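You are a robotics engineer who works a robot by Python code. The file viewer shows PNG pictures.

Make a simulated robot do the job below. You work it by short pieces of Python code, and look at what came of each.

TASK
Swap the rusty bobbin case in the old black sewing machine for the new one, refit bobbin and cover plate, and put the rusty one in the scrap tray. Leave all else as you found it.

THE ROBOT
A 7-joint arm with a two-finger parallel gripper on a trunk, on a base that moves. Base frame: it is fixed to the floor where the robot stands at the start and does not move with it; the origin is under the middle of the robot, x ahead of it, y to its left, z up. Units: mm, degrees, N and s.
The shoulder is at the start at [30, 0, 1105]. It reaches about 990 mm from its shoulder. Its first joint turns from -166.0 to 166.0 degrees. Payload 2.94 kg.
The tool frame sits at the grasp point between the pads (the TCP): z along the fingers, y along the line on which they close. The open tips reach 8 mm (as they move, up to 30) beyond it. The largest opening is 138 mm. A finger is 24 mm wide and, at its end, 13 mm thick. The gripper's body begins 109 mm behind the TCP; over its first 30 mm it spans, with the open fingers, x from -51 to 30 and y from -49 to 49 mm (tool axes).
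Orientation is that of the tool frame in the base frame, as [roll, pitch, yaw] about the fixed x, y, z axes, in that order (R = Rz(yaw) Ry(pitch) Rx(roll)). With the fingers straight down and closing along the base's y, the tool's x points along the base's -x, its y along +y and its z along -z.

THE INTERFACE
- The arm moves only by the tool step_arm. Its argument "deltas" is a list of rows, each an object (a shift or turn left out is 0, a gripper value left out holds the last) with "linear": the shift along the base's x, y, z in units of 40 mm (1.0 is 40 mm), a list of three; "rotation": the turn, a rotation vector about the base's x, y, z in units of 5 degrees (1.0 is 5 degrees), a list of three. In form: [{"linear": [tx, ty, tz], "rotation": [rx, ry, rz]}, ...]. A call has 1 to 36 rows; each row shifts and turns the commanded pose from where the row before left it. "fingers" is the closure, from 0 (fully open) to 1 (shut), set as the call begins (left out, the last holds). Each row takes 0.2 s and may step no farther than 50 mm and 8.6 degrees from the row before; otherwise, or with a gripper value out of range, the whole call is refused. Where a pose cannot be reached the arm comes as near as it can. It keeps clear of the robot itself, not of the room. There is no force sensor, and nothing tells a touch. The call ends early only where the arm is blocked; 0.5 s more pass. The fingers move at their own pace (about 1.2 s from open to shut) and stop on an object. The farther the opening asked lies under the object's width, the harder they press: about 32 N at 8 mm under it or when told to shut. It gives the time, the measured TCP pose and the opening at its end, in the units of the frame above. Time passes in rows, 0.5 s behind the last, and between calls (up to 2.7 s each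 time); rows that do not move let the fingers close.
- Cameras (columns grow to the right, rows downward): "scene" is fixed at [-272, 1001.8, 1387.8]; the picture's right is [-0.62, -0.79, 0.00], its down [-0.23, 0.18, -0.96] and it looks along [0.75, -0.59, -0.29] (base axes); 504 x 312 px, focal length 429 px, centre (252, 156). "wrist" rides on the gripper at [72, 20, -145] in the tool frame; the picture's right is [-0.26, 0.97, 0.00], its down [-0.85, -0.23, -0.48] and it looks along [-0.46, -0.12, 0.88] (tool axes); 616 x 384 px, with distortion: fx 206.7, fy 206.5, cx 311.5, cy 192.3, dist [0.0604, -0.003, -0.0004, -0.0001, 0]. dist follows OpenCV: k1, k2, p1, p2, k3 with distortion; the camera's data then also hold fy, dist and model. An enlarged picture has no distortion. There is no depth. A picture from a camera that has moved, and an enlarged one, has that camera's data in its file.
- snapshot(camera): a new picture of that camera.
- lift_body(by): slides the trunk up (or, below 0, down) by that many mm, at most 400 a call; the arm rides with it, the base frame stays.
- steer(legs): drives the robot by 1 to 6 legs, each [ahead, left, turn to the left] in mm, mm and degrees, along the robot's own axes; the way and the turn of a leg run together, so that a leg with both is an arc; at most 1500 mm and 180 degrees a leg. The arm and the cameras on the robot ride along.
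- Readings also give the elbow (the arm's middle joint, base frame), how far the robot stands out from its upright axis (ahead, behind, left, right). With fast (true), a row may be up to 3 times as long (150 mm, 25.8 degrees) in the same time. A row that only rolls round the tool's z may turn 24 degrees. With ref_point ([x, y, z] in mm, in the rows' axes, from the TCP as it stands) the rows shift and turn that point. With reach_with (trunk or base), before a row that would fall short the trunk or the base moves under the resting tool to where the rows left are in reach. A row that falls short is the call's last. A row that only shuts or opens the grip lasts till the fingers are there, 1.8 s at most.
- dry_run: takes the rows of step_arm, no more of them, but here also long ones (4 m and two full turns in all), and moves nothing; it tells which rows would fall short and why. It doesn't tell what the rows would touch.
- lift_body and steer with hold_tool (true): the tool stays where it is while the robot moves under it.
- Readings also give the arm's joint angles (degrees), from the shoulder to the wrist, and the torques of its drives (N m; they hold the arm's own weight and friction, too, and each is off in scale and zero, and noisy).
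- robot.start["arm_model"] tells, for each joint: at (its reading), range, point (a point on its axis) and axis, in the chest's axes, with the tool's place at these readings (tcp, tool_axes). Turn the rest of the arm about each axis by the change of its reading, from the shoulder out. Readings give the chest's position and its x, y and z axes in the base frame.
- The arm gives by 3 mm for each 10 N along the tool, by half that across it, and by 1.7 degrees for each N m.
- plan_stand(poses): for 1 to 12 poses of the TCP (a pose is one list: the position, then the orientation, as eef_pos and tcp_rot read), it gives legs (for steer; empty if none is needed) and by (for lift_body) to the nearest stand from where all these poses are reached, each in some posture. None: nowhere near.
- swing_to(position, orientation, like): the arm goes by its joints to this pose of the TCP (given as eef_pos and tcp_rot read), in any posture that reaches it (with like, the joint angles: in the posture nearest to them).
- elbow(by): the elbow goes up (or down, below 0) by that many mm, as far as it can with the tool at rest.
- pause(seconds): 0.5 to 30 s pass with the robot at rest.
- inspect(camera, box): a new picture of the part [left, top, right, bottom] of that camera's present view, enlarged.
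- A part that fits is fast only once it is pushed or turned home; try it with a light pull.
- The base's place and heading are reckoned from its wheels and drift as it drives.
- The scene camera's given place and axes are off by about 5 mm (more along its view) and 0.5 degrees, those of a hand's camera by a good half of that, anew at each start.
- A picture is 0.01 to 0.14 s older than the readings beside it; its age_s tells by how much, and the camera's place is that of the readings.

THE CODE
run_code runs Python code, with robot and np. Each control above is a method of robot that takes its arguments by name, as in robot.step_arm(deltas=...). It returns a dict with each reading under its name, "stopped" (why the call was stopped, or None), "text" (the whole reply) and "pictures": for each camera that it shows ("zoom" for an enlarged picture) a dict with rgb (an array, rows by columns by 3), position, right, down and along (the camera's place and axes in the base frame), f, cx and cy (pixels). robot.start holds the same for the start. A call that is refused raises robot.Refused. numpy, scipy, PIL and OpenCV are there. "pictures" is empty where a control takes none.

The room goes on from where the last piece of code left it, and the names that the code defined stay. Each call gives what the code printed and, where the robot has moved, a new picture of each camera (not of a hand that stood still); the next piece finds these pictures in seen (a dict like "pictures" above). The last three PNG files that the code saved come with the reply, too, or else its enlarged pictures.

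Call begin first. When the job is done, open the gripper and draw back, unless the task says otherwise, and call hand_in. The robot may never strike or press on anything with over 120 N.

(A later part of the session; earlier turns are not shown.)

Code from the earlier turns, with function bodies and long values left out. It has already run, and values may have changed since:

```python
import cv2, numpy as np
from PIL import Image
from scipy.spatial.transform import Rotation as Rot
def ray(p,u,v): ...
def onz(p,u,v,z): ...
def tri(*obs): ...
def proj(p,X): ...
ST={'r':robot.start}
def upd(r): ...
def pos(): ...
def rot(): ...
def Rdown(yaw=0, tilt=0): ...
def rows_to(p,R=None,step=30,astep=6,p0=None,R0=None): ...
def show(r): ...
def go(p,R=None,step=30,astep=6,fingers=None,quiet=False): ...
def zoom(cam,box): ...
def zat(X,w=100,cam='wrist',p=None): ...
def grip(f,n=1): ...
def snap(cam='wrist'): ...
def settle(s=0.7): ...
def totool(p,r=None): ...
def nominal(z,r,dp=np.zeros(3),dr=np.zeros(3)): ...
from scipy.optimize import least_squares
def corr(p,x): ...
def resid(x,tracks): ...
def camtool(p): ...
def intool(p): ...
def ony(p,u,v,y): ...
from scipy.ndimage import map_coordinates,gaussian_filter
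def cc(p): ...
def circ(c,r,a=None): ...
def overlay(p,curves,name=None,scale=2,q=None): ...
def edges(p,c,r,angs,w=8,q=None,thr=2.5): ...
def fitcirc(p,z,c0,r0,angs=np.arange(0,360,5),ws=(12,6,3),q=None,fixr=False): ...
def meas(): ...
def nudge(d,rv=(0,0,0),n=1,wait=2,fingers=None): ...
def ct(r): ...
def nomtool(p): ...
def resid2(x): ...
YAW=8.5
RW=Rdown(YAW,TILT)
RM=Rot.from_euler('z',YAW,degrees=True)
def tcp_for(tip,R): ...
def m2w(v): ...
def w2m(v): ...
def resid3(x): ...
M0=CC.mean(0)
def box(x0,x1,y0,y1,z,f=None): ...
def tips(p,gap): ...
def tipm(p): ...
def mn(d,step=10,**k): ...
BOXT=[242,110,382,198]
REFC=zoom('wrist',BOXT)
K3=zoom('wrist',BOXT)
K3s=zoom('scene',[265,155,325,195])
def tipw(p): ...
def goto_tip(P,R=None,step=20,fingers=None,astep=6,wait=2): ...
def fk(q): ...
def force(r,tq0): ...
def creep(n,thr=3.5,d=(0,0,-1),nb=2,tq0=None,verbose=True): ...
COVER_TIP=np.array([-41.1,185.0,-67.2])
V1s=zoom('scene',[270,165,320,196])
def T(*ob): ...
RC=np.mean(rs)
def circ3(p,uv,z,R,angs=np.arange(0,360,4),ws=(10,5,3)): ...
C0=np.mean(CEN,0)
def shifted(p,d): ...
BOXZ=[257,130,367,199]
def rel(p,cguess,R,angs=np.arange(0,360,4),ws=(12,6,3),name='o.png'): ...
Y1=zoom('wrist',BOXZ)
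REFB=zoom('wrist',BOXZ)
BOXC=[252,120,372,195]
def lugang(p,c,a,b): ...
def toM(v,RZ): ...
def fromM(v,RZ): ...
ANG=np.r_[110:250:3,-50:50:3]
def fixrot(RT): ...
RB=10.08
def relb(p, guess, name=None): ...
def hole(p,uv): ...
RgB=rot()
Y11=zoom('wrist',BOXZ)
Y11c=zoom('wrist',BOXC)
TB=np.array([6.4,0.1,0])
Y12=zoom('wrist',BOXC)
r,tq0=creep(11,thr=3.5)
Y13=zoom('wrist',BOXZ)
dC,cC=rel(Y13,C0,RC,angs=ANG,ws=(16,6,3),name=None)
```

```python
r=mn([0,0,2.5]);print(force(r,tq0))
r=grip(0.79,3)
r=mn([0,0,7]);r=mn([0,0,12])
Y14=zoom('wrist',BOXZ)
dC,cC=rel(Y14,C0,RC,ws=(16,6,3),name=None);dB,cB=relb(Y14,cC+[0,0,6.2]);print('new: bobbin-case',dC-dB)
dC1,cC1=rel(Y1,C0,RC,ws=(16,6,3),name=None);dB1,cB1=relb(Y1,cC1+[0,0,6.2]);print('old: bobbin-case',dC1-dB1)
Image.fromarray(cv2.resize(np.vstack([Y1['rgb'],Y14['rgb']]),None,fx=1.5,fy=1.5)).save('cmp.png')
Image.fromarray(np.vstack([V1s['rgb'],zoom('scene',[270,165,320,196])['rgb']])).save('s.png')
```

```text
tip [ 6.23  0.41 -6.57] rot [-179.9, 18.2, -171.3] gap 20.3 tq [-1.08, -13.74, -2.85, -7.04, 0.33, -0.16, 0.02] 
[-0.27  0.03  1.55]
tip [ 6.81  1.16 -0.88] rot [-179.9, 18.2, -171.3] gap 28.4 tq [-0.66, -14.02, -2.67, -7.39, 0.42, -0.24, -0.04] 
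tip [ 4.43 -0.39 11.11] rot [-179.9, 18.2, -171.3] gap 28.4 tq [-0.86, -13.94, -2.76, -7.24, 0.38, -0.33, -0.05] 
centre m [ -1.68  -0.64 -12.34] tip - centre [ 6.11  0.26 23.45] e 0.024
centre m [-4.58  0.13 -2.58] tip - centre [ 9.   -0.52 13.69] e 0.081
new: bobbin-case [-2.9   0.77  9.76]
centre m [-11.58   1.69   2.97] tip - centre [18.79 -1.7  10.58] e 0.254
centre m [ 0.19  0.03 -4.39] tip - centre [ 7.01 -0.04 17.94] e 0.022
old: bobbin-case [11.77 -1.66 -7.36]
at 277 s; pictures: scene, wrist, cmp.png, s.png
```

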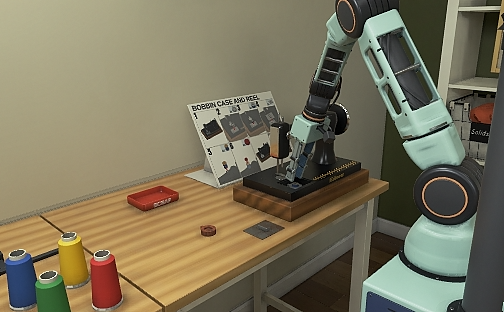

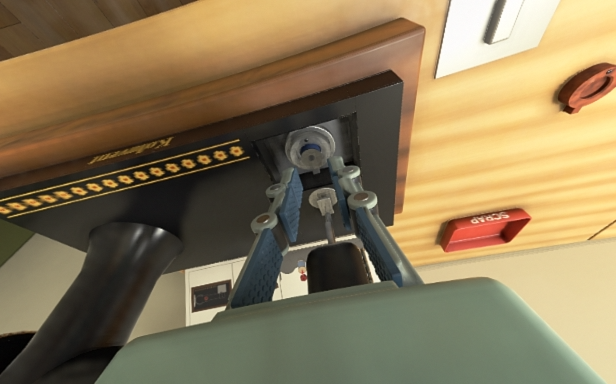

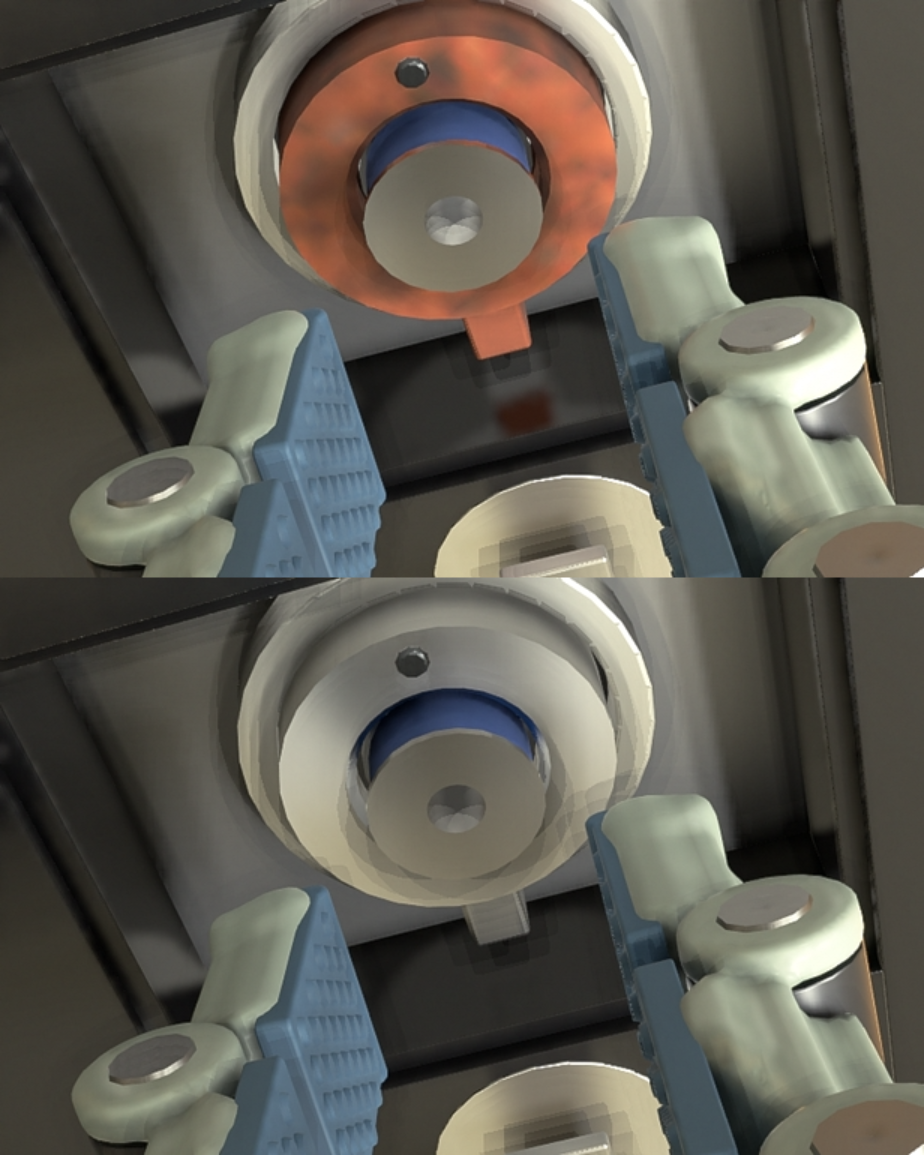

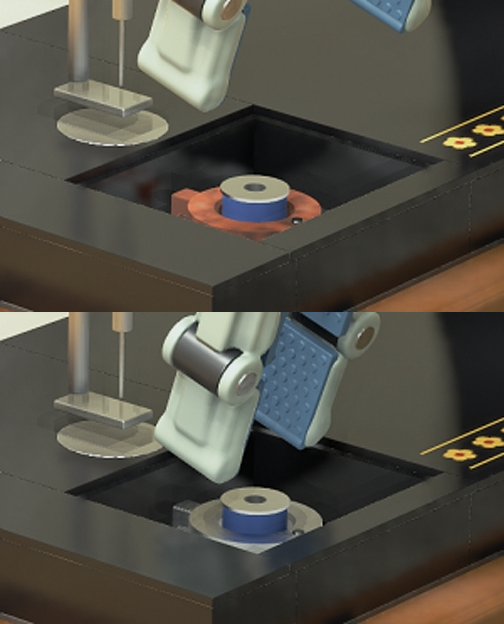

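```python
r=mn([-10,0,25])
r=goto_tip(m2w([-40,0,55]),RW)
RCV=Rot.from_euler('xyz',[-179.8,18.2,-171.7],degrees=True)
r=goto_tip(m2w([-41,185,50]),RCV,fingers=0.75)
r=goto_tip(m2w(COVER_TIP+[0,0,14]),RCV,step=15)
BOXP=[232,105,392,205]
P1=zoom('wrist',BOXP)
def lineedges(p,q,A,B,w,n=40,thr=2.0):
    img=[gaussian_filter(p['rgb'][...,k].astype(float),1.0) for k in range(3)]
    uv=proj(q,A+(B-A)*np.linspace(0,1,n)[:,None]);t=uv[-1]-uv[0];N=np.array([t[1],-t[0]])/np.linalg.norm(t);s=np.arange(-w,w+.01,.25);out=[]
    H,W=img[0].shape
    for P in uv:
        if not(w<P[0]<W-w and w<P[1]<H-w): continue
        pts=P+s[:,None]*N
        g=np.sqrt(sum(np.gradient(map_coordinates(I,[pts[:,1],pts[:,0]],order=3,prefilter=False),.25)**2 for I in img))
        i=np.argmax(g)
        if 0<i<len(s)-1 and g[i]>thr: out.append(pts[i])
    return np.array(out)
Image.fromarray(cv2.resize(P1['rgb'],None,fx=2,fy=2,interpolation=cv2.INTER_CUBIC)).save('a.png')
Image.fromarray(cv2.resize(REFC['rgb'],None,fx=2,fy=2,interpolation=cv2.INTER_CUBIC)).save('b.png')
Image.fromarray(cv2.resize(K3['rgb'],None,fx=2,fy=2,interpolation=cv2.INTER_CUBIC)).save('c.png')
```

```text
tip [-4.36 -0.08 36.37] rot [-179.9, 18.2, -171.3] gap 28.4 tq [-0.72, -12.95, -2.31, -7.71, 0.42, -0.25, -0.03] 
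tipw [554.01 174.34 988.14] tipm [-38.56   2.    55.08] rot [-179.9, 18.2, -171.3] gap 28.4 q [-14.8, 16.7, -48.9, 113.3, 32.4, 44.0, -52.9] tq [-0.64, -10.76, -1.95, -7.65, 0.36, -0.24, 0.04] 
tipw [523.23 352.33 983.69] tipm [-42.7  182.59  50.63] rot [-179.9, 18.2, -171.9] gap 34.4 q [-46.3, 7.9, -50.7, 123.1, 12.4, 34.2, -12.2] tq [-0.75, -8.06, -0.42, -7.77, 0.17, -0.48, -0.06] 
tipw [523.48 354.97 878.87] tipm [-42.06 185.16 -54.19] rot [-179.6, 17.9, -171.8] gap 34.4 q [-31.4, 21.3, -36.0, 128.4, 38.1, 19.9, -35.1] tq [-1.09, -12.33, -2.06, -5.61, 0.12, -0.38, -0.05]
at 284 s; pictures: scene, wrist, a.png, b.png, c.png
```

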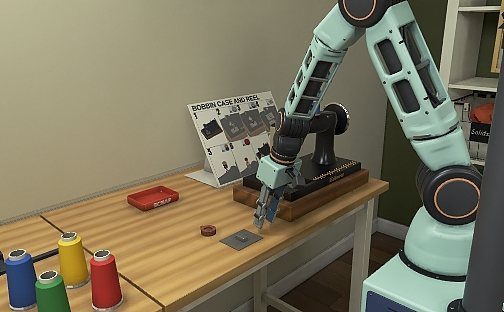

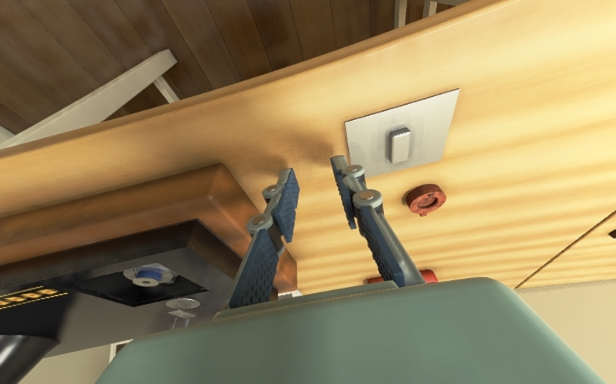

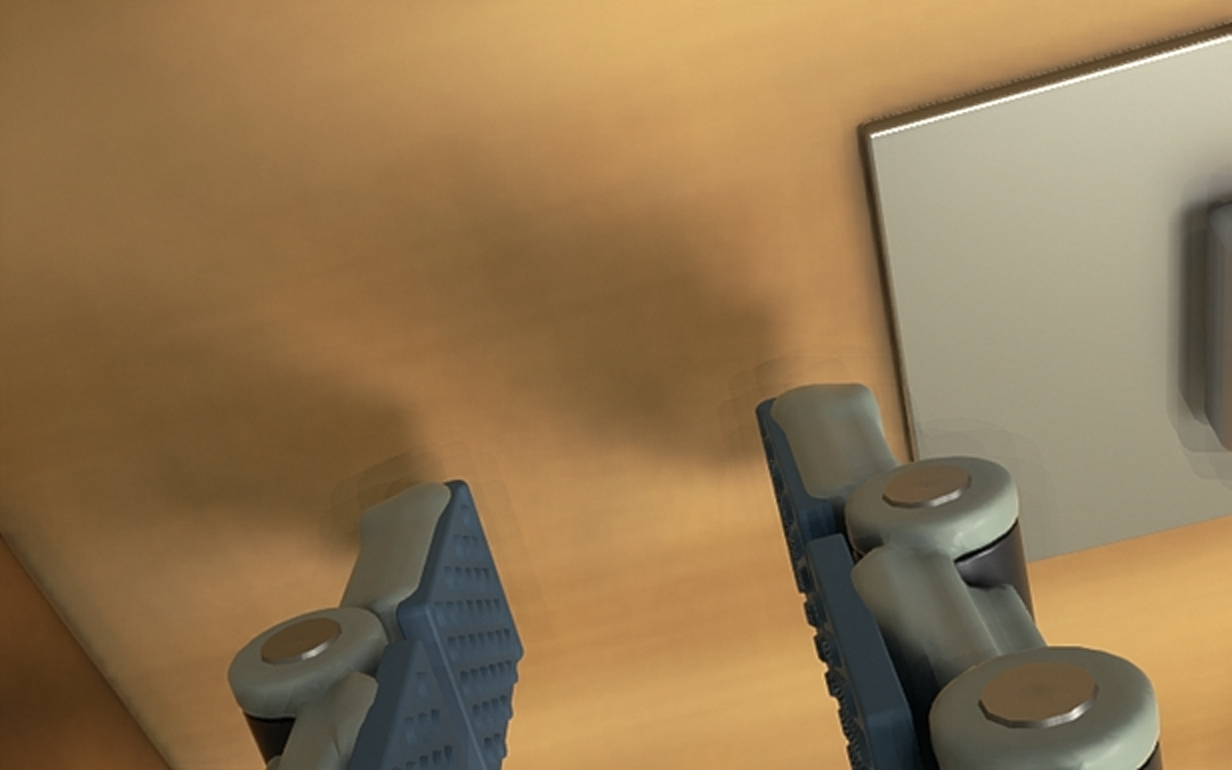

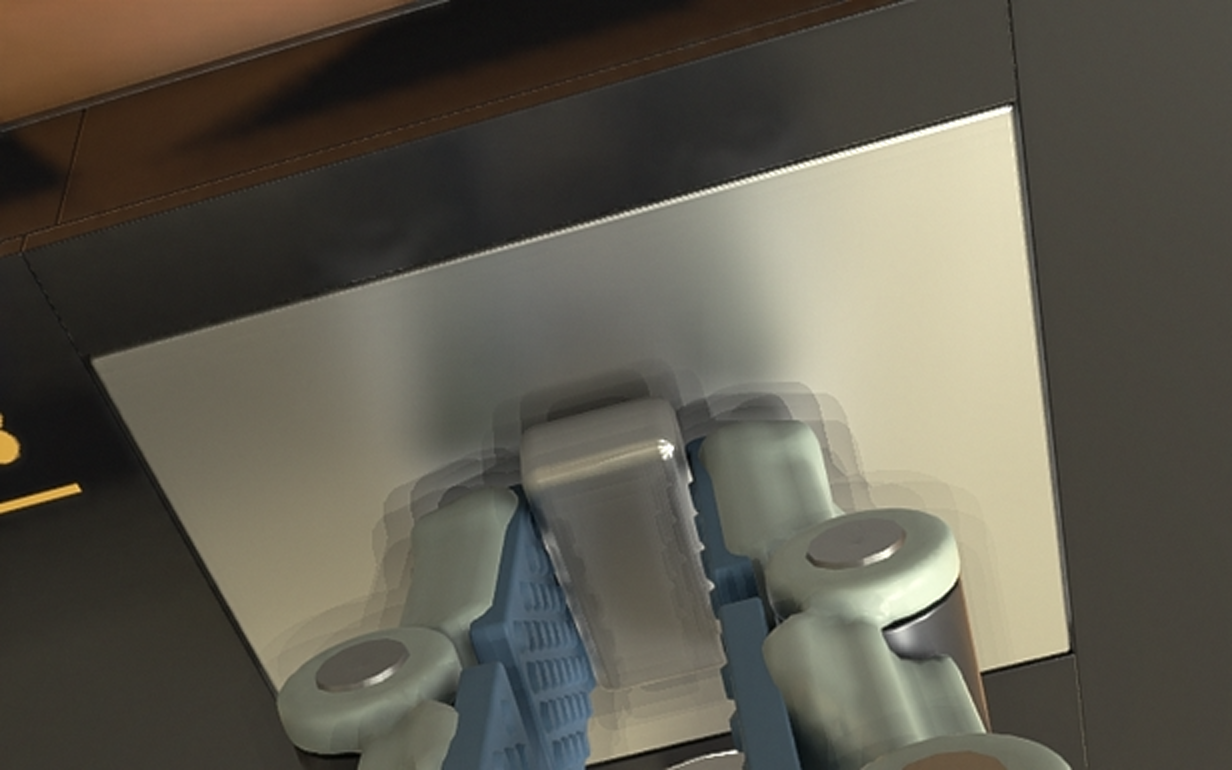

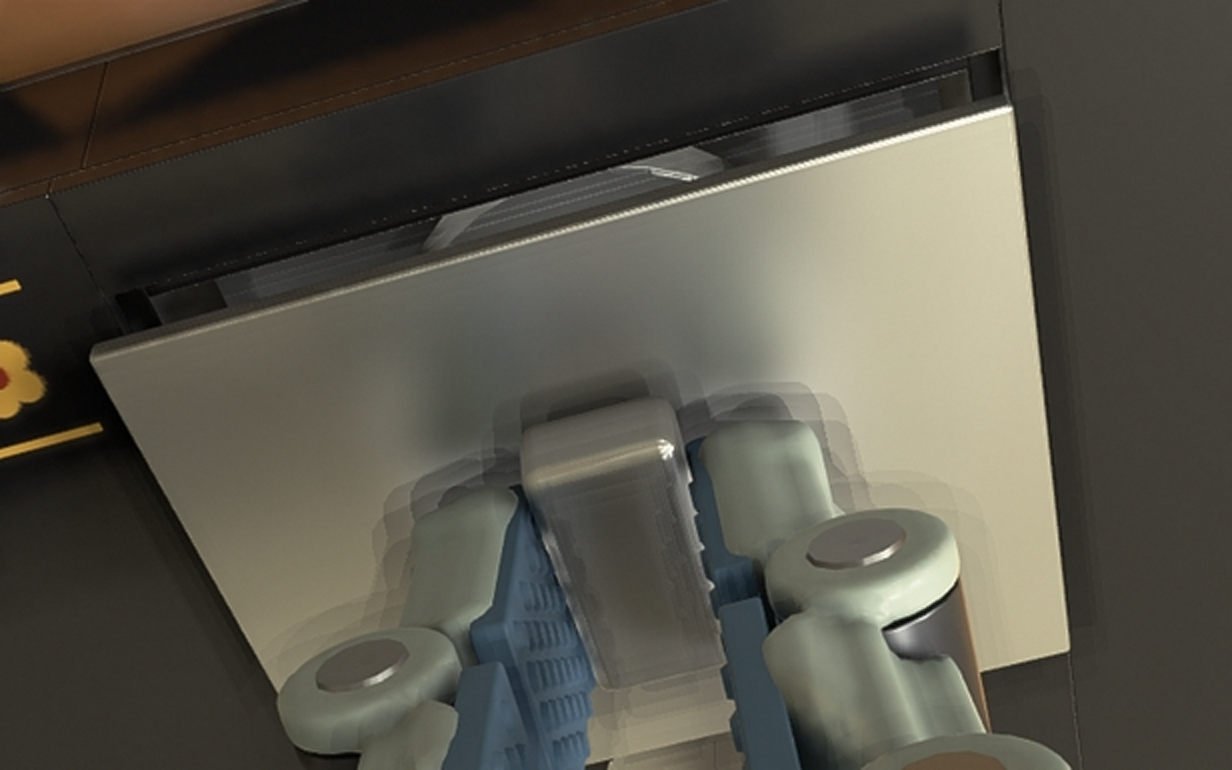

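```python
Wm=snap()
r=mn([0,0,30],step=15)
for uv in [(345,122),(459,89),(442,160)]: print(w2m(onz(cc(Wm),*uv,M0[2]-72.5)))
print('rusty',w2m(onz(cc(Wm),426,201,M0[2]-61.7)))
Sx=zoom('scene',[170,150,330,265])
Wn=snap()
P2=zat(m2w([-42,260,-72]),190,p=Wn)
P2w=zat(m2w([0,0,-5]),120,p=Wn)
```

```text
tip [-41.73 185.04 -25.98] rot [-179.6, 17.7, -171.8] gap 34.4 tq [-0.78, -10.45, -1.53, -6.77, 0.23, -0.52, -0.05] 
[-73.95 220.95 -72.5 ]
[-73.82 306.93 -72.5 ]
[ -3.87 308.92 -72.5 ]
rusty [ 44.16 295.89 -61.7 ]
at 284 s; pictures: scene, wrist, 656_zoom.png, 658_zoom.png, 659_zoom.png
```

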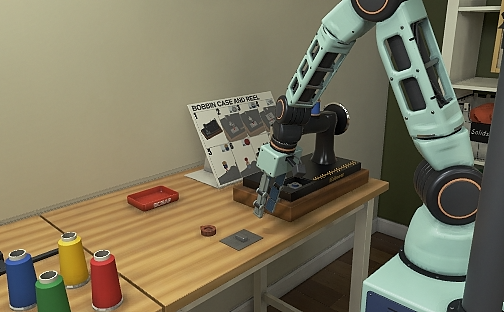

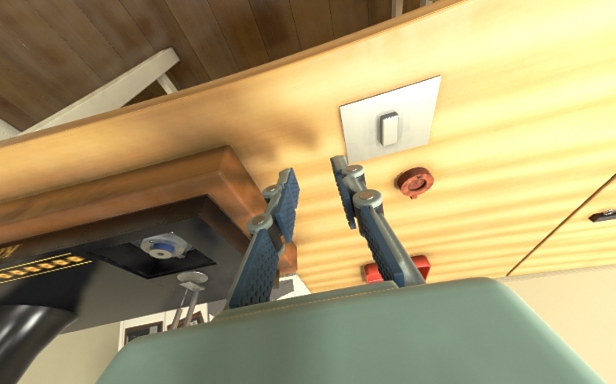

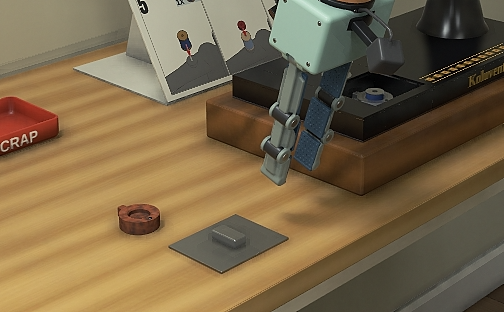

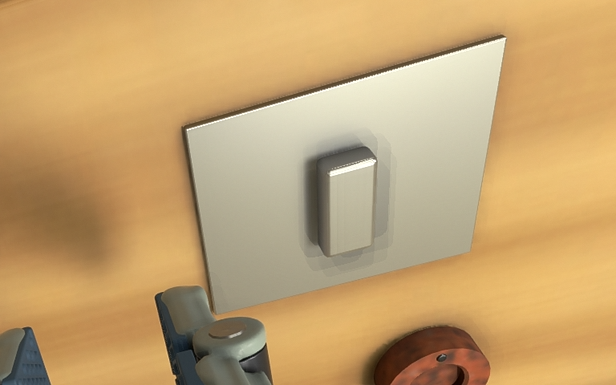

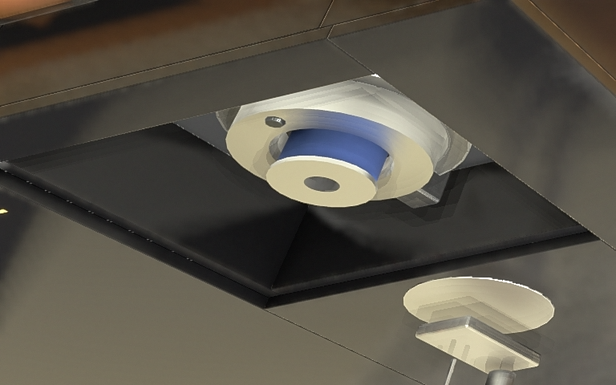

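```python
for uv in [(187,128),(505,38),(470,251),(216,313)]: print(w2m(onz(cc(P2),*uv,M0[2]-72.5)))
HA,HB=34.4,43.45
def rectpts(c,yaw,ha=None,hb=None):
    ha=HA if ha is None else ha;hb=HB if hb is None else hb
    return np.array(c)+Rot.from_euler('z',yaw,degrees=True).apply([[-ha,-hb,0],[-ha,hb,0],[ha,hb,0],[ha,-hb,0],[-ha,-hb,0]])
def fitcorners(p,obs,c0,yaw0):
    q=cc(p)
    def f(x):
        P=rectpts(x[:3],x[3]);return np.concatenate([proj(q,P[i])-uv for i,uv in obs.items()])
    s=least_squares(f,np.r_[c0,yaw0]);return s.x,s.fun
def platerel(p,obs,c0,name=None):
    x,e=fitcorners(p,obs,c0,YAW);t,R=camtool(p);y=R.apply([0,1,0]);ty=np.degrees(np.arctan2(-y[0],y[1]))
    d=Rot.from_euler('z',x[3],degrees=True).inv().apply(tipw(p)-x[:3])
    print('plate m',w2m(x[:3]),'yaw',round(x[3],2),'tool yaw',round(ty,2),'tip-centre',d,'res',e)
    if name: overlay(p,[rectpts(x[:3],x[3])]+tips(p,ST['r']['finger_gap']),name)
    return x,d
h=lambda u,v:((u+.5)/2-.5,(v+.5)/2-.5)
xr,dr_=platerel(REFC,{0:h(92,359),1:h(1012,107),2:h(1069,652)},M0)
x,d=platerel(P2,{0:(187,128),1:(505,38),2:(470,251),3:(216,313)},m2w([-40,264,-72]))
RCV=Rdown(x[3]-(xr[3]-8.4),18)
PCW=x[:3].copy();PCW[2]=M0[2]-72.5
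r=goto_tip(PCW+RM.apply([2,0,45]),RCV,step=15)
r=goto_tip(PCW+RM.apply([2,0,20]),RCV,step=10)
P3=zoom('wrist',BOXP);Image.fromarray(cv2.resize(P3['rgb'],None,fx=2,fy=2,interpolation=cv2.INTER_CUBIC)).save('a.png')
```

```text
[-73.71 221.52 -72.5 ]
[-73.49 307.34 -72.5 ]
[ -4.51 307.67 -72.5 ]
[ -4.9  221.12 -72.5 ]
plate m [-0.19  0.62 -0.29] yaw 8.57 tool yaw 8.34 tip-centre [ 2.13 -0.04  4.57] res [-0.69  0.23  0.77  0.98 -0.16 -1.56]
plate m [-38.35 264.79 -73.8 ] yaw 8.32 tool yaw 8.03 tip-centre [ -3.12 -79.76  47.82] res [-0.59  0.74  1.07  0.49 -0.53 -0.87 -0.12 -0.67]
tipw [517.13 434.19 908.04] tipm [-36.63 264.45 -25.02] rot [-180.0, 18.2, -171.9] gap 34.4 q [-50.3, 20.3, -44.0, 125.4, 27.3, 23.9, -13.1] tq [-0.63, -11.56, -1.63, -6.42, 0.18, -0.63, -0.06] 
tipw [515.54 435.37 877.54] tipm [-38.03 265.85 -55.52] rot [-180.0, 18.2, -171.9] gap 34.4 q [-44.5, 23.1, -37.5, 126.6, 32.6, 19.3, -17.9] tq [-1.1, -12.69, -2.13, -5.63, 0.11, -0.46, -0.06]
at 287 s; pictures: scene, wrist, a.png
```

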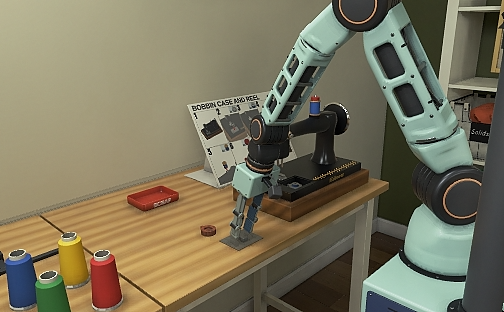

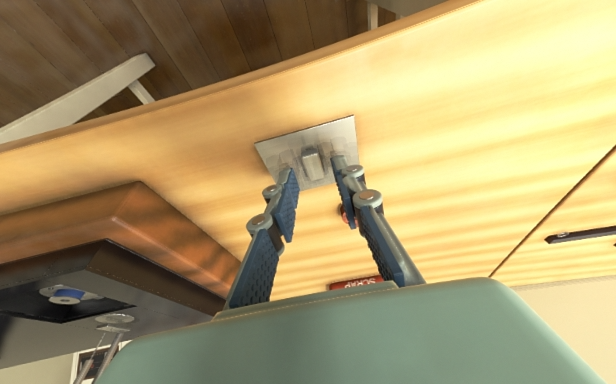

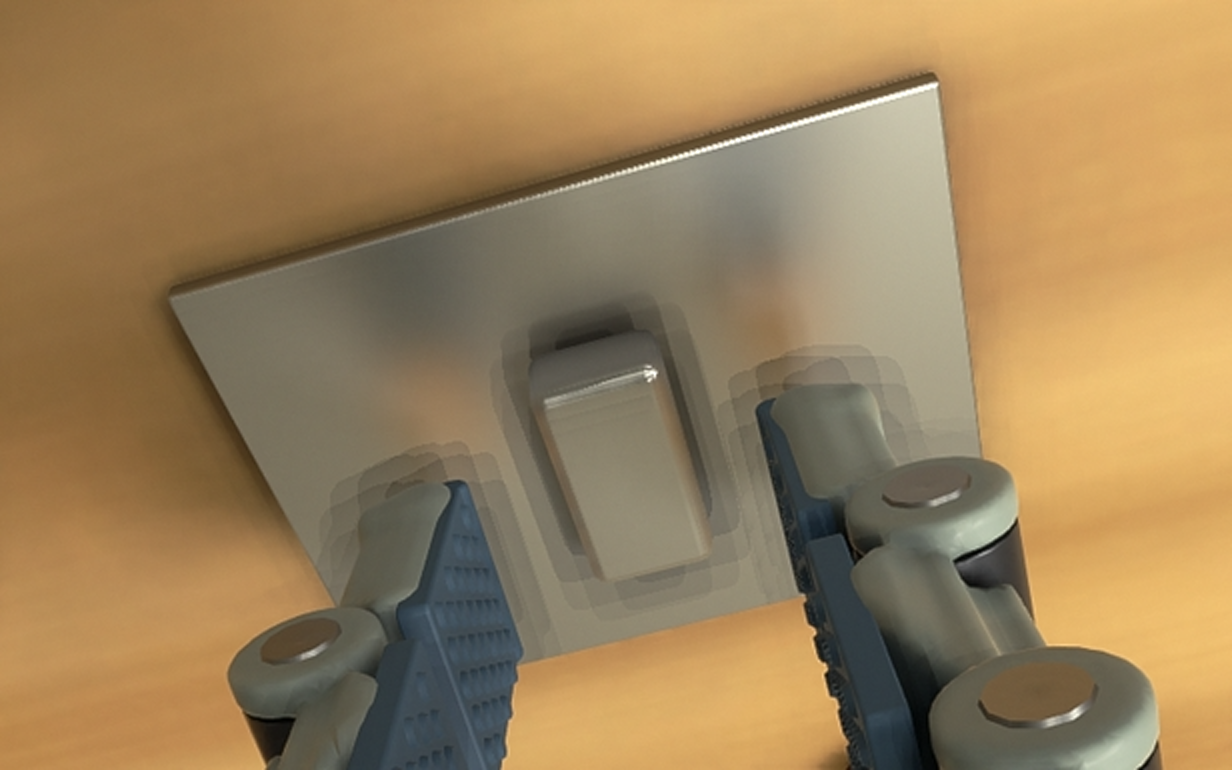

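```python
xr,dr_=platerel(REFC,{0:h(92,359),1:h(1012,107)},M0)
x,d=platerel(P3,{0:h(171,298),1:h(938,82)},PCW)
r=mn(dr_+[0,0,4]-d,step=6)
r,tq0=creep(3,thr=2.5)
P4=zoom('wrist',BOXT);Image.fromarray(cv2.resize(P4['rgb'],None,fx=2,fy=2,interpolation=cv2.INTER_CUBIC)).save('a.png')
```

```text
plate m [-0.05  0.67 -0.73] yaw 8.72 tool yaw 8.34 tip-centre [ 1.99 -0.09  5.01] res [ 0. -0.  0.  0.]
plate m [-39.05 265.98 -73.  ] yaw 8.59 tool yaw 8.09 tip-centre [ 1.02 -0.13 17.48] res [ 0. -0. -0. -0.]
tip [-34.04 265.55 -62.52] rot [-180.0, 18.2, -171.9] gap 34.4 tq [-1.18, -12.89, -2.01, -5.5, 0.11, -0.6, -0.05] 
0 tipm [-34.96 265.86 -63.11] F [0. 0. 0.] gap 34.4 
1 tipm [-34.99 265.77 -63.13] F [ 0.03 -0.02 -0.05] gap 34.4 
2 tipm [-36.11 265.2  -64.93] F [-0.29 -0.22  0.63] gap 34.4
at 290 s; pictures: scene, wrist, a.png
```

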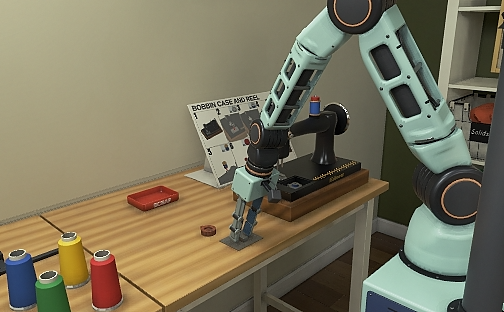

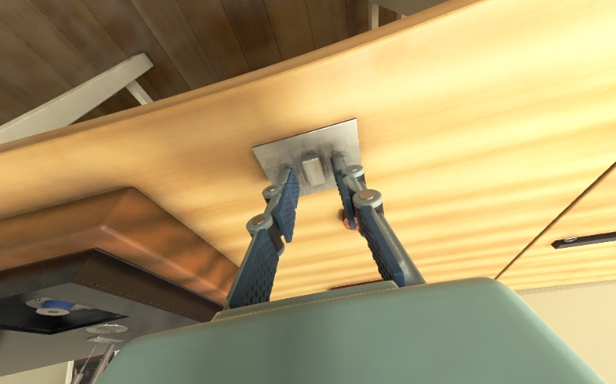

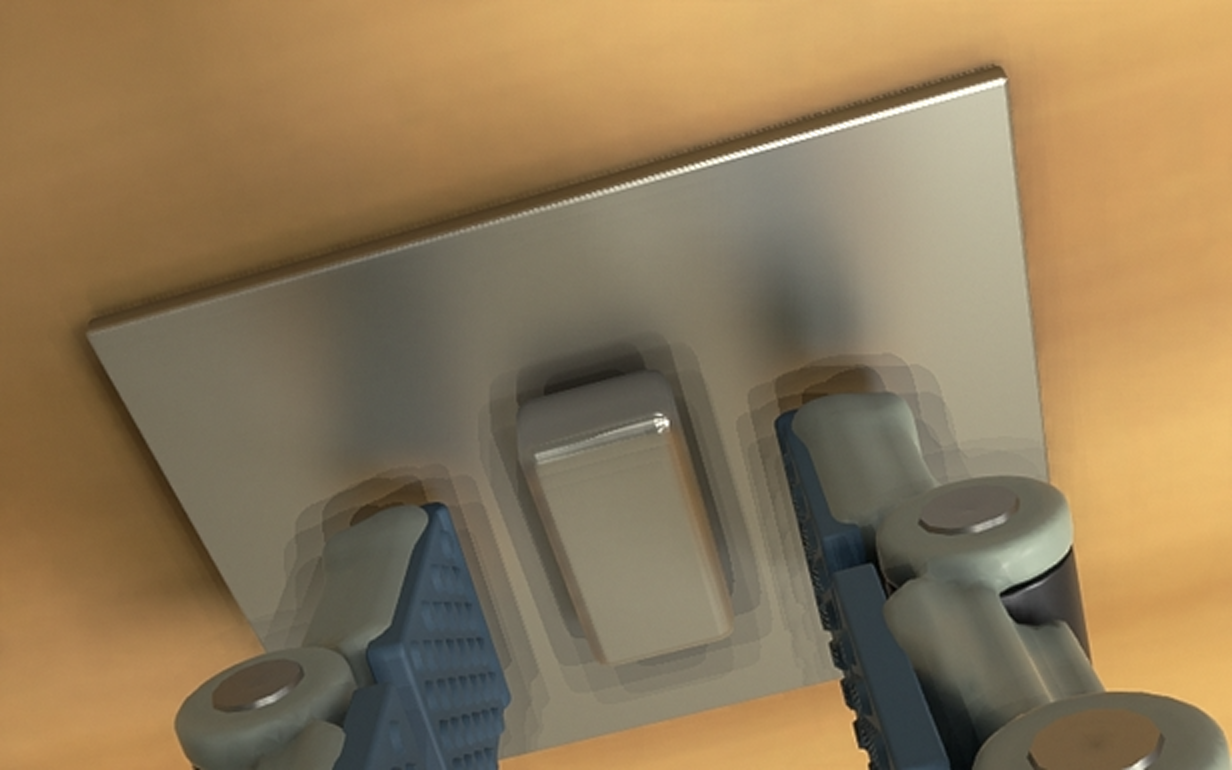

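```python
x,d=platerel(P4,{0:h(88,333),1:h(1006,78)},PCW)
r=mn(dr_+[0,0,0.3]-d)
r=grip(0.86);r=grip(0.96,3);r=settle();show(r);print(force(r,tq0));RgC=rot()
P5=zoom('wrist',BOXT)
r=mn([0,0,6]);r=mn([0,0,30],step=15)
P6=zoom('wrist',BOXT);Image.fromarray(cv2.resize(P6['rgb'],None,fx=2,fy=2,interpolation=cv2.INTER_CUBIC)).save('a.png')
```

```text
plate m [-39.66 265.44 -72.29] yaw 8.51 tool yaw 8.08 tip-centre [ 3.55 -0.25  7.37] res [ 0. -0.  0. -0.]
tip [-37.85 265.88 -67.26] rot [-180.0, 18.2, -171.9] gap 34.4 tq [-1.12, -12.78, -2.09, -5.87, 0.09, -0.5, -0.01] 
t 293.4 pos [507.5, 435.1, 895.4] rot [-180.0, 18.2, -171.9] gap 16.3 stopped None
[ 0.41  0.16 -0.38]
tip [-37.07 264.86 -61.34] rot [-180.0, 18.2, -171.9] gap 16.3 tq [-1.13, -13.29, -2.16, -5.97, 0.1, -0.76, -0.04] 
tip [-37.71 266.67 -30.71] rot [-180.0, 18.2, -171.9] gap 16.3 tq [-0.81, -11.33, -1.79, -6.7, 0.2, -0.77, -0.02]
at 295 s; pictures: scene, wrist, a.png
```

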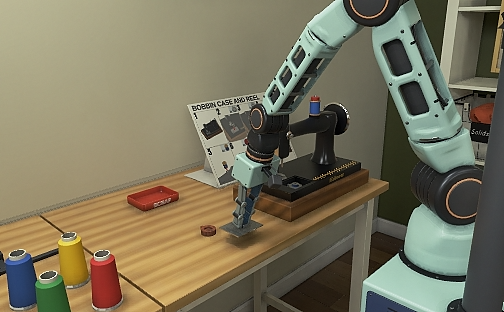

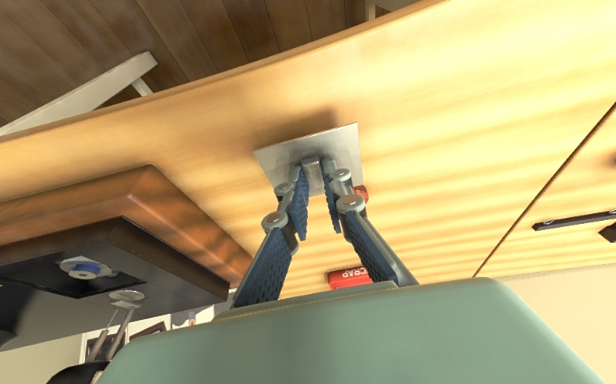

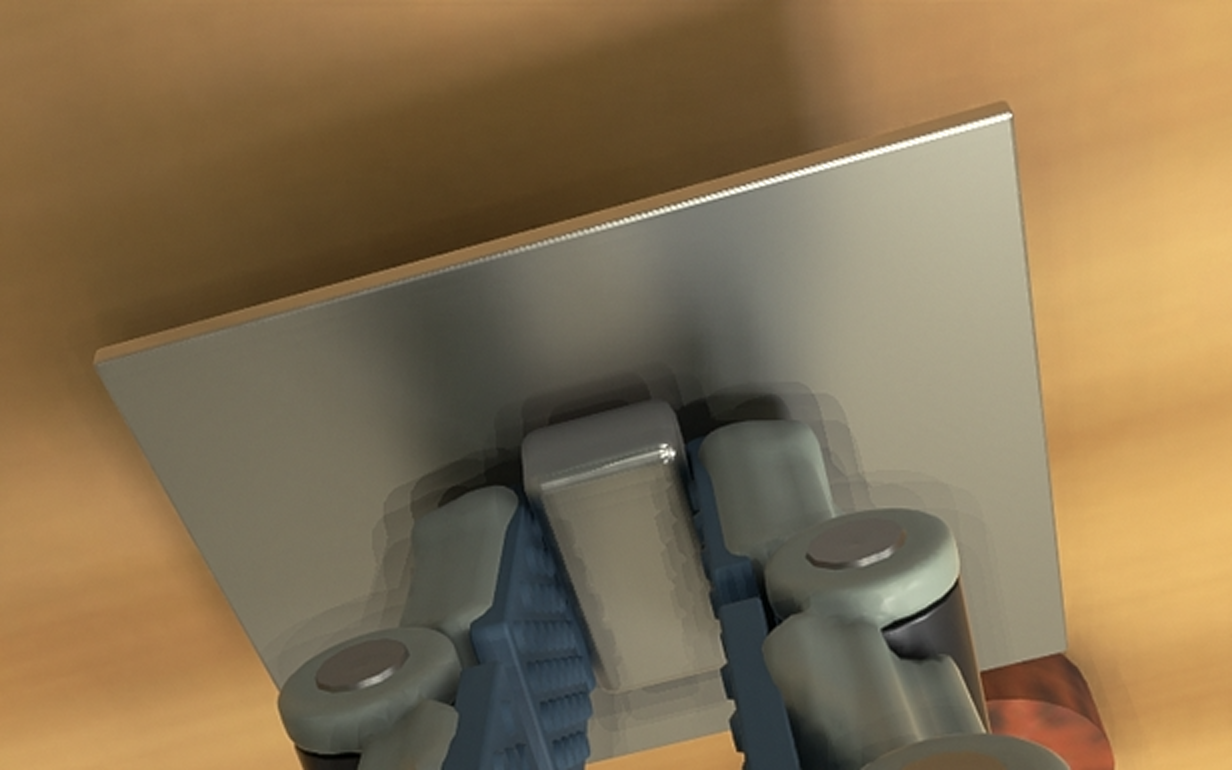

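```python
xh,dh=platerel(P6,{0:h(96,363),1:h(1013,115),2:h(1065,651)},tipw(P6)-RM.apply([2,0,5]))
RTC=Rot.from_euler('z',0.25,degrees=True)*RgC
r=goto_tip(m2w([-40,260,45]),RTC)
r=goto_tip(m2w([-40,0,45]),RTC)
r=goto_tip(m2w([0,0,30]),RTC,step=12)
fixrot(RTC)
r=goto_tip(m2w([1.2,0.2,15]),RTC,step=8)
P7=zoom('wrist',BOXT);P7w=snap();Image.fromarray(cv2.resize(P7['rgb'],None,fx=2,fy=2,interpolation=cv2.INTER_CUBIC)).save('a.png')
P7s=zoom('scene',[265,155,325,195]);Image.fromarray(cv2.resize(np.vstack([K3s['rgb'],P7s['rgb']]),None,fx=1.5,fy=1.5)).save('s.png')
```

```text
plate m [-38.9  266.61 -36.04] yaw 8.25 tool yaw 8.21 tip-centre [1.19 0.06 5.33] res [-0.45 -0.02  0.33  0.76  0.12 -0.96]
tipw [513.84 428.76 976.5 ] tipm [-40.68 259.56  43.44] rot [-180.0, 18.2, -171.9] gap 16.3 q [-61.8, 11.9, -56.1, 121.9, 13.2, 34.1, -1.8] tq [-0.62, -8.17, -1.28, -7.92, 0.12, -0.8, -0.02] 
tipw [554.41 171.39 977.9 ] tipm [-38.6   -0.98  44.83] rot [180.0, 18.2, -171.3] gap 16.3 q [-15.0, 18.8, -49.9, 113.8, 35.8, 43.5, -56.1] tq [-1.51, -12.38, -2.56, -7.61, 0.35, -0.51, 0.02] 
tipw [590.99 178.24 962.88] tipm [-1.41  0.39 29.82] rot [179.9, 18.0, -171.9] gap 16.3 q [-13.5, 25.8, -48.1, 108.0, 41.0, 44.8, -56.3] tq [-1.68, -14.32, -2.99, -7.45, 0.52, -0.48, -0.05] 
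rv [-0.07 -0.21  0.22] [179.9, 17.9, -171.9]
tipw [593.67 178.48 948.53] tipm [ 1.27  0.24 15.47] rot [179.8, 18.5, -171.4] gap 16.3 q [-11.6, 26.7, -46.0, 109.1, 43.5, 42.7, -59.3] tq [-1.44, -14.99, -3.39, -7.36, 0.34, -0.46, 0.03]
at 302 s; pictures: scene, wrist, a.png, s.png
```

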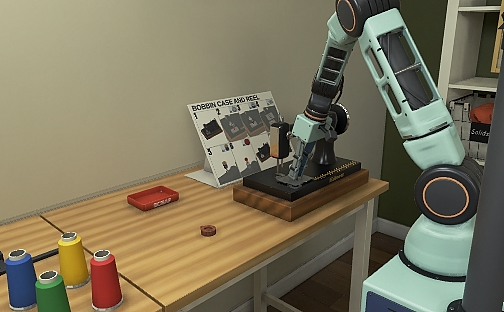

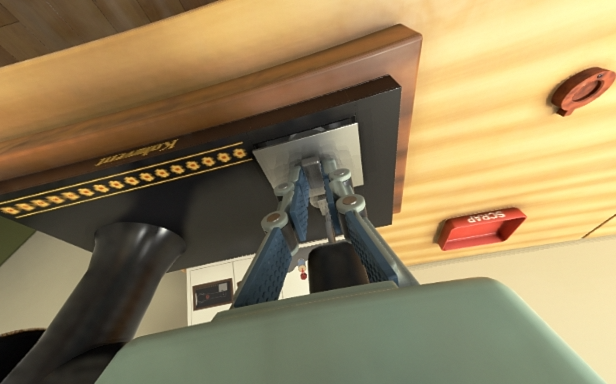

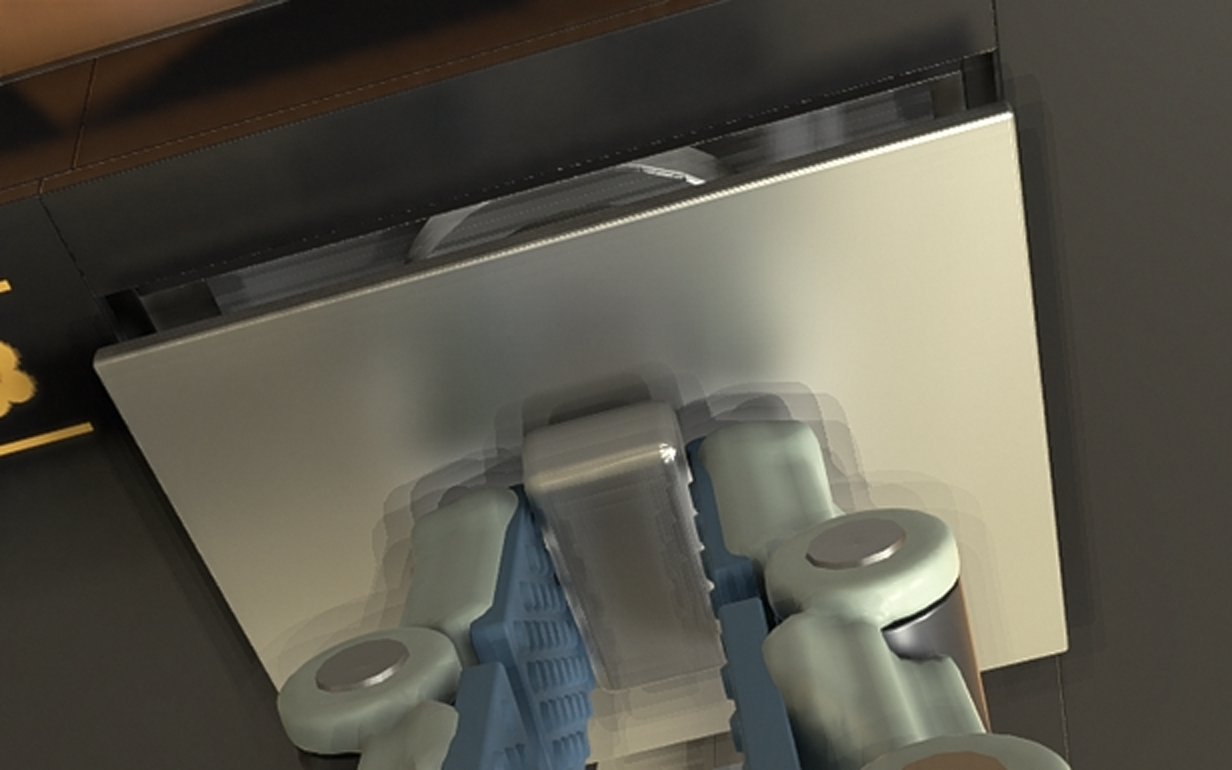

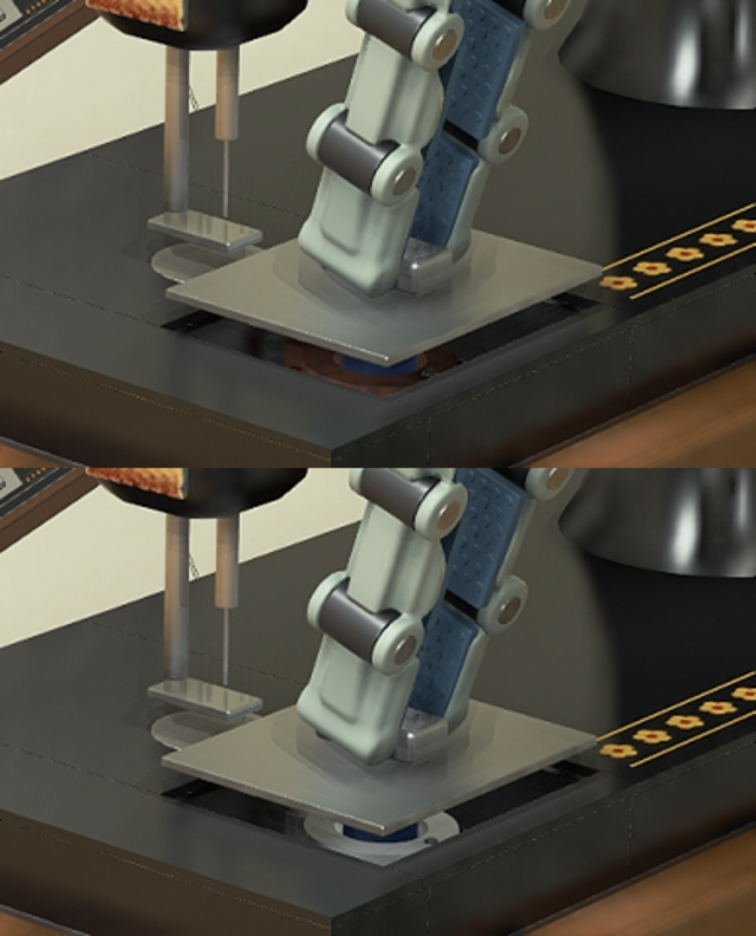

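```python
def recess(p,a,b,hb=44.25,ha=35.2):
    q=cc(p)
    def f(x):
        P=rectpts(x[:3],x[3],ha,hb);return np.r_[proj(q,P[0])-a,proj(q,P[1])-b]
    return least_squares(f,np.r_[M0,YAW]).x
def offs(p,ra,rb,pobs):
    xq=recess(p,ra,rb);xp,_=fitcorners(p,pobs,tipw(p)-RM.apply([2,0,5]),YAW)
    d=RM.inv().apply(xp[:3]-xq[:3]);print('recess m',w2m(xq[:3]),'plate-recess',d,'dyaw',round(xp[3]-xq[3],2));return d,xp[3]-xq[3]
offs(K3,h(116,295),h(1000,47),{0:h(92,359),1:h(1012,107),2:h(1069,652)})
d,dy=offs(P7,h(106,296),h(996,48),{0:h(96,363),1:h(1014,114),2:h(1067,651)})
def big(p,box,s=6,gam=0.6):
    l,t,r_,b=box;im=p['rgb'][t:b,l:r_].astype(float)/255
    return cv2.resize((im**gam*255).astype(np.uint8),None,fx=s,fy=s,interpolation=cv2.INTER_CUBIC)
Image.fromarray(np.vstack([np.hstack([big(P,(20,125,120,205)),big(P,(440,0,540,80))]) for P in (REFC,K3,P7)])).save('a.png')
```

```text
recess m [-0.42  0.96 -3.78] plate-recess [-2.32 -1.1  13.37] dyaw -0.27
recess m [ 1.11  0.76 -2.06] plate-recess [-1.29 -0.43 12.52] dyaw -0.28
at 302 s; pictures: a.png
```

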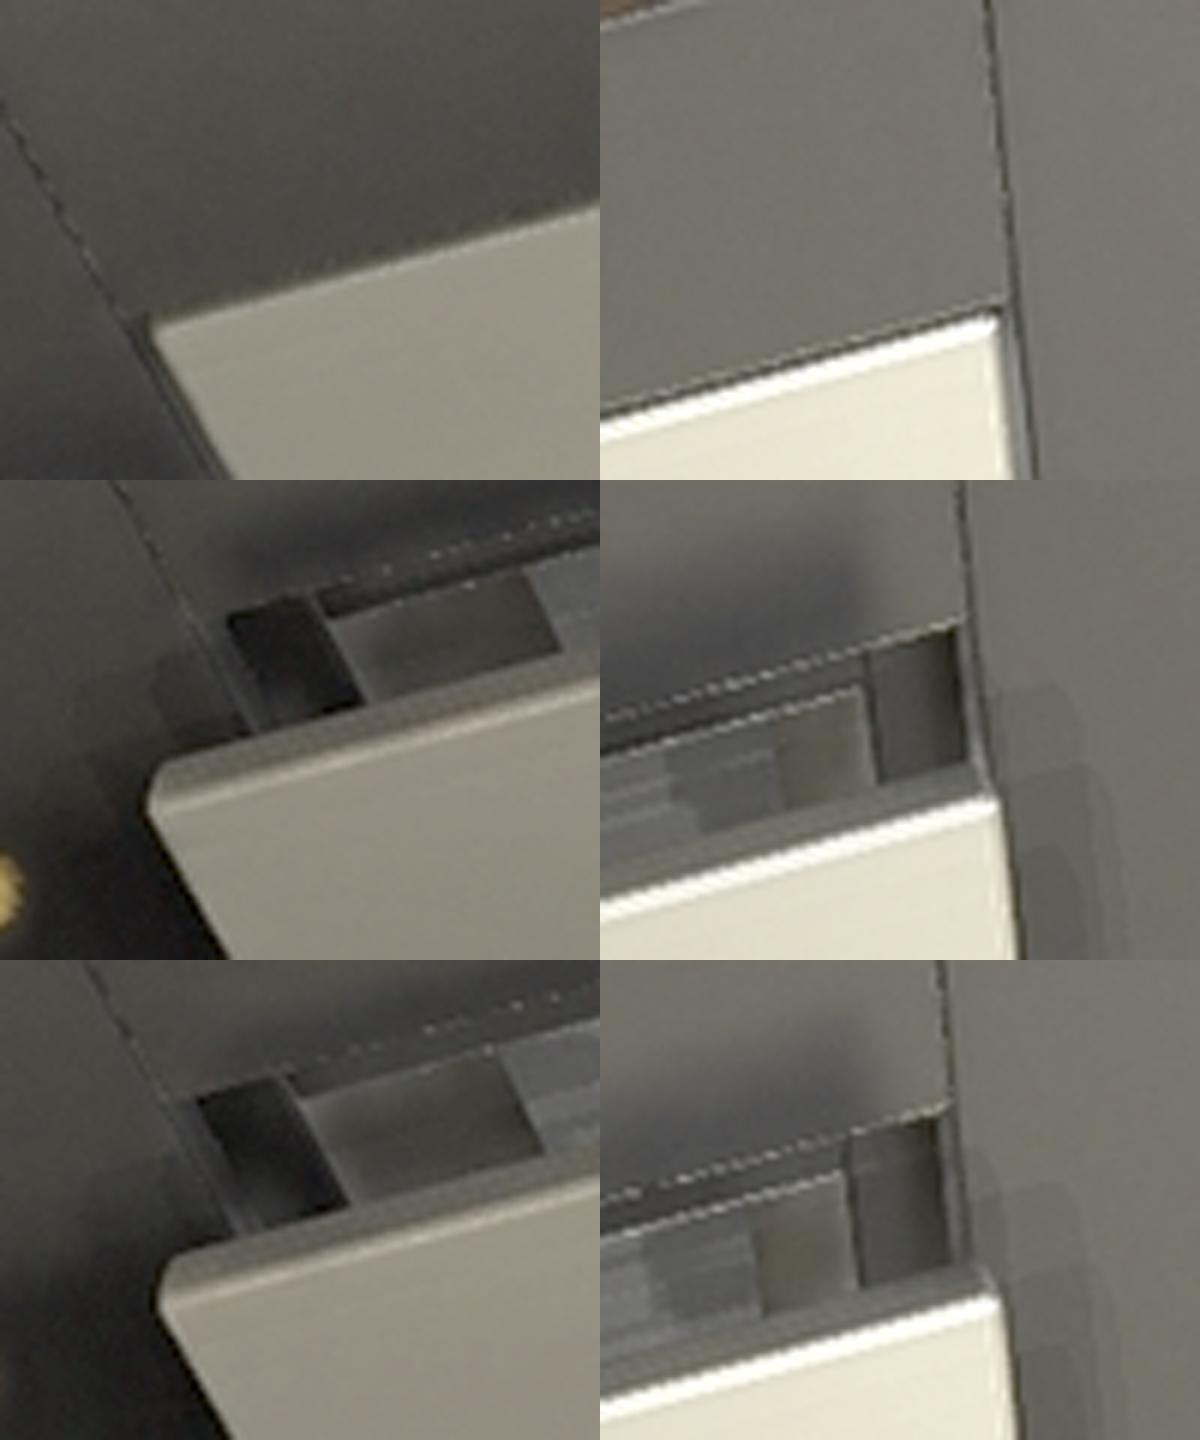

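```python
offs(REFC,(41.0,178.5),(508.3,49.3),{0:h(92,359),1:h(1012,107),2:h(1069,652)})
offs(K3,(54.0,149),(501.2,23),{0:h(92,359),1:h(1012,107),2:h(1069,652)})
d,dy=offs(P7,(48.5,149.5),(498.4,23.6),{0:h(96,363),1:h(1014,114),2:h(1067,651)})
```

```text
recess m [ 0.57  0.56 -1.29] plate-recess [-0.75  0.06  0.99] dyaw -0.27
recess m [-1.45  0.91 -1.75] plate-recess [-1.28 -1.06 11.33] dyaw -0.34
recess m [ 0.09  0.58 -0.17] plate-recess [-0.27 -0.25 10.63] dyaw -0.35
at 302 s; pictures: none, as the robot has not moved
```

```python
r=mn([-0.3,0.2,-3]);r=mn([0,0,-2.5])
P8=zoom('wrist',BOXT)
Image.fromarray(np.vstack([np.hstack([big(P,(20,135,120,215)),big(P,(440,10,540,90)),big(P,(470,280,570,360))]) for P in (REFC,P8)])).save('a.png')
```

```text
tip [ 1.35  0.36 13.29] rot [179.8, 18.7, -171.4] gap 16.3 tq [-1.55, -14.89, -3.36, -7.91, 0.36, -0.23, 0.02] 
tip [ 0.8  -0.23  9.55] rot [179.8, 18.7, -171.4] gap 16.3 tq [-0.59, -13.98, -2.71, -7.32, 0.53, -0.43, -0.06]
at 304 s; pictures: scene, wrist, a.png
```

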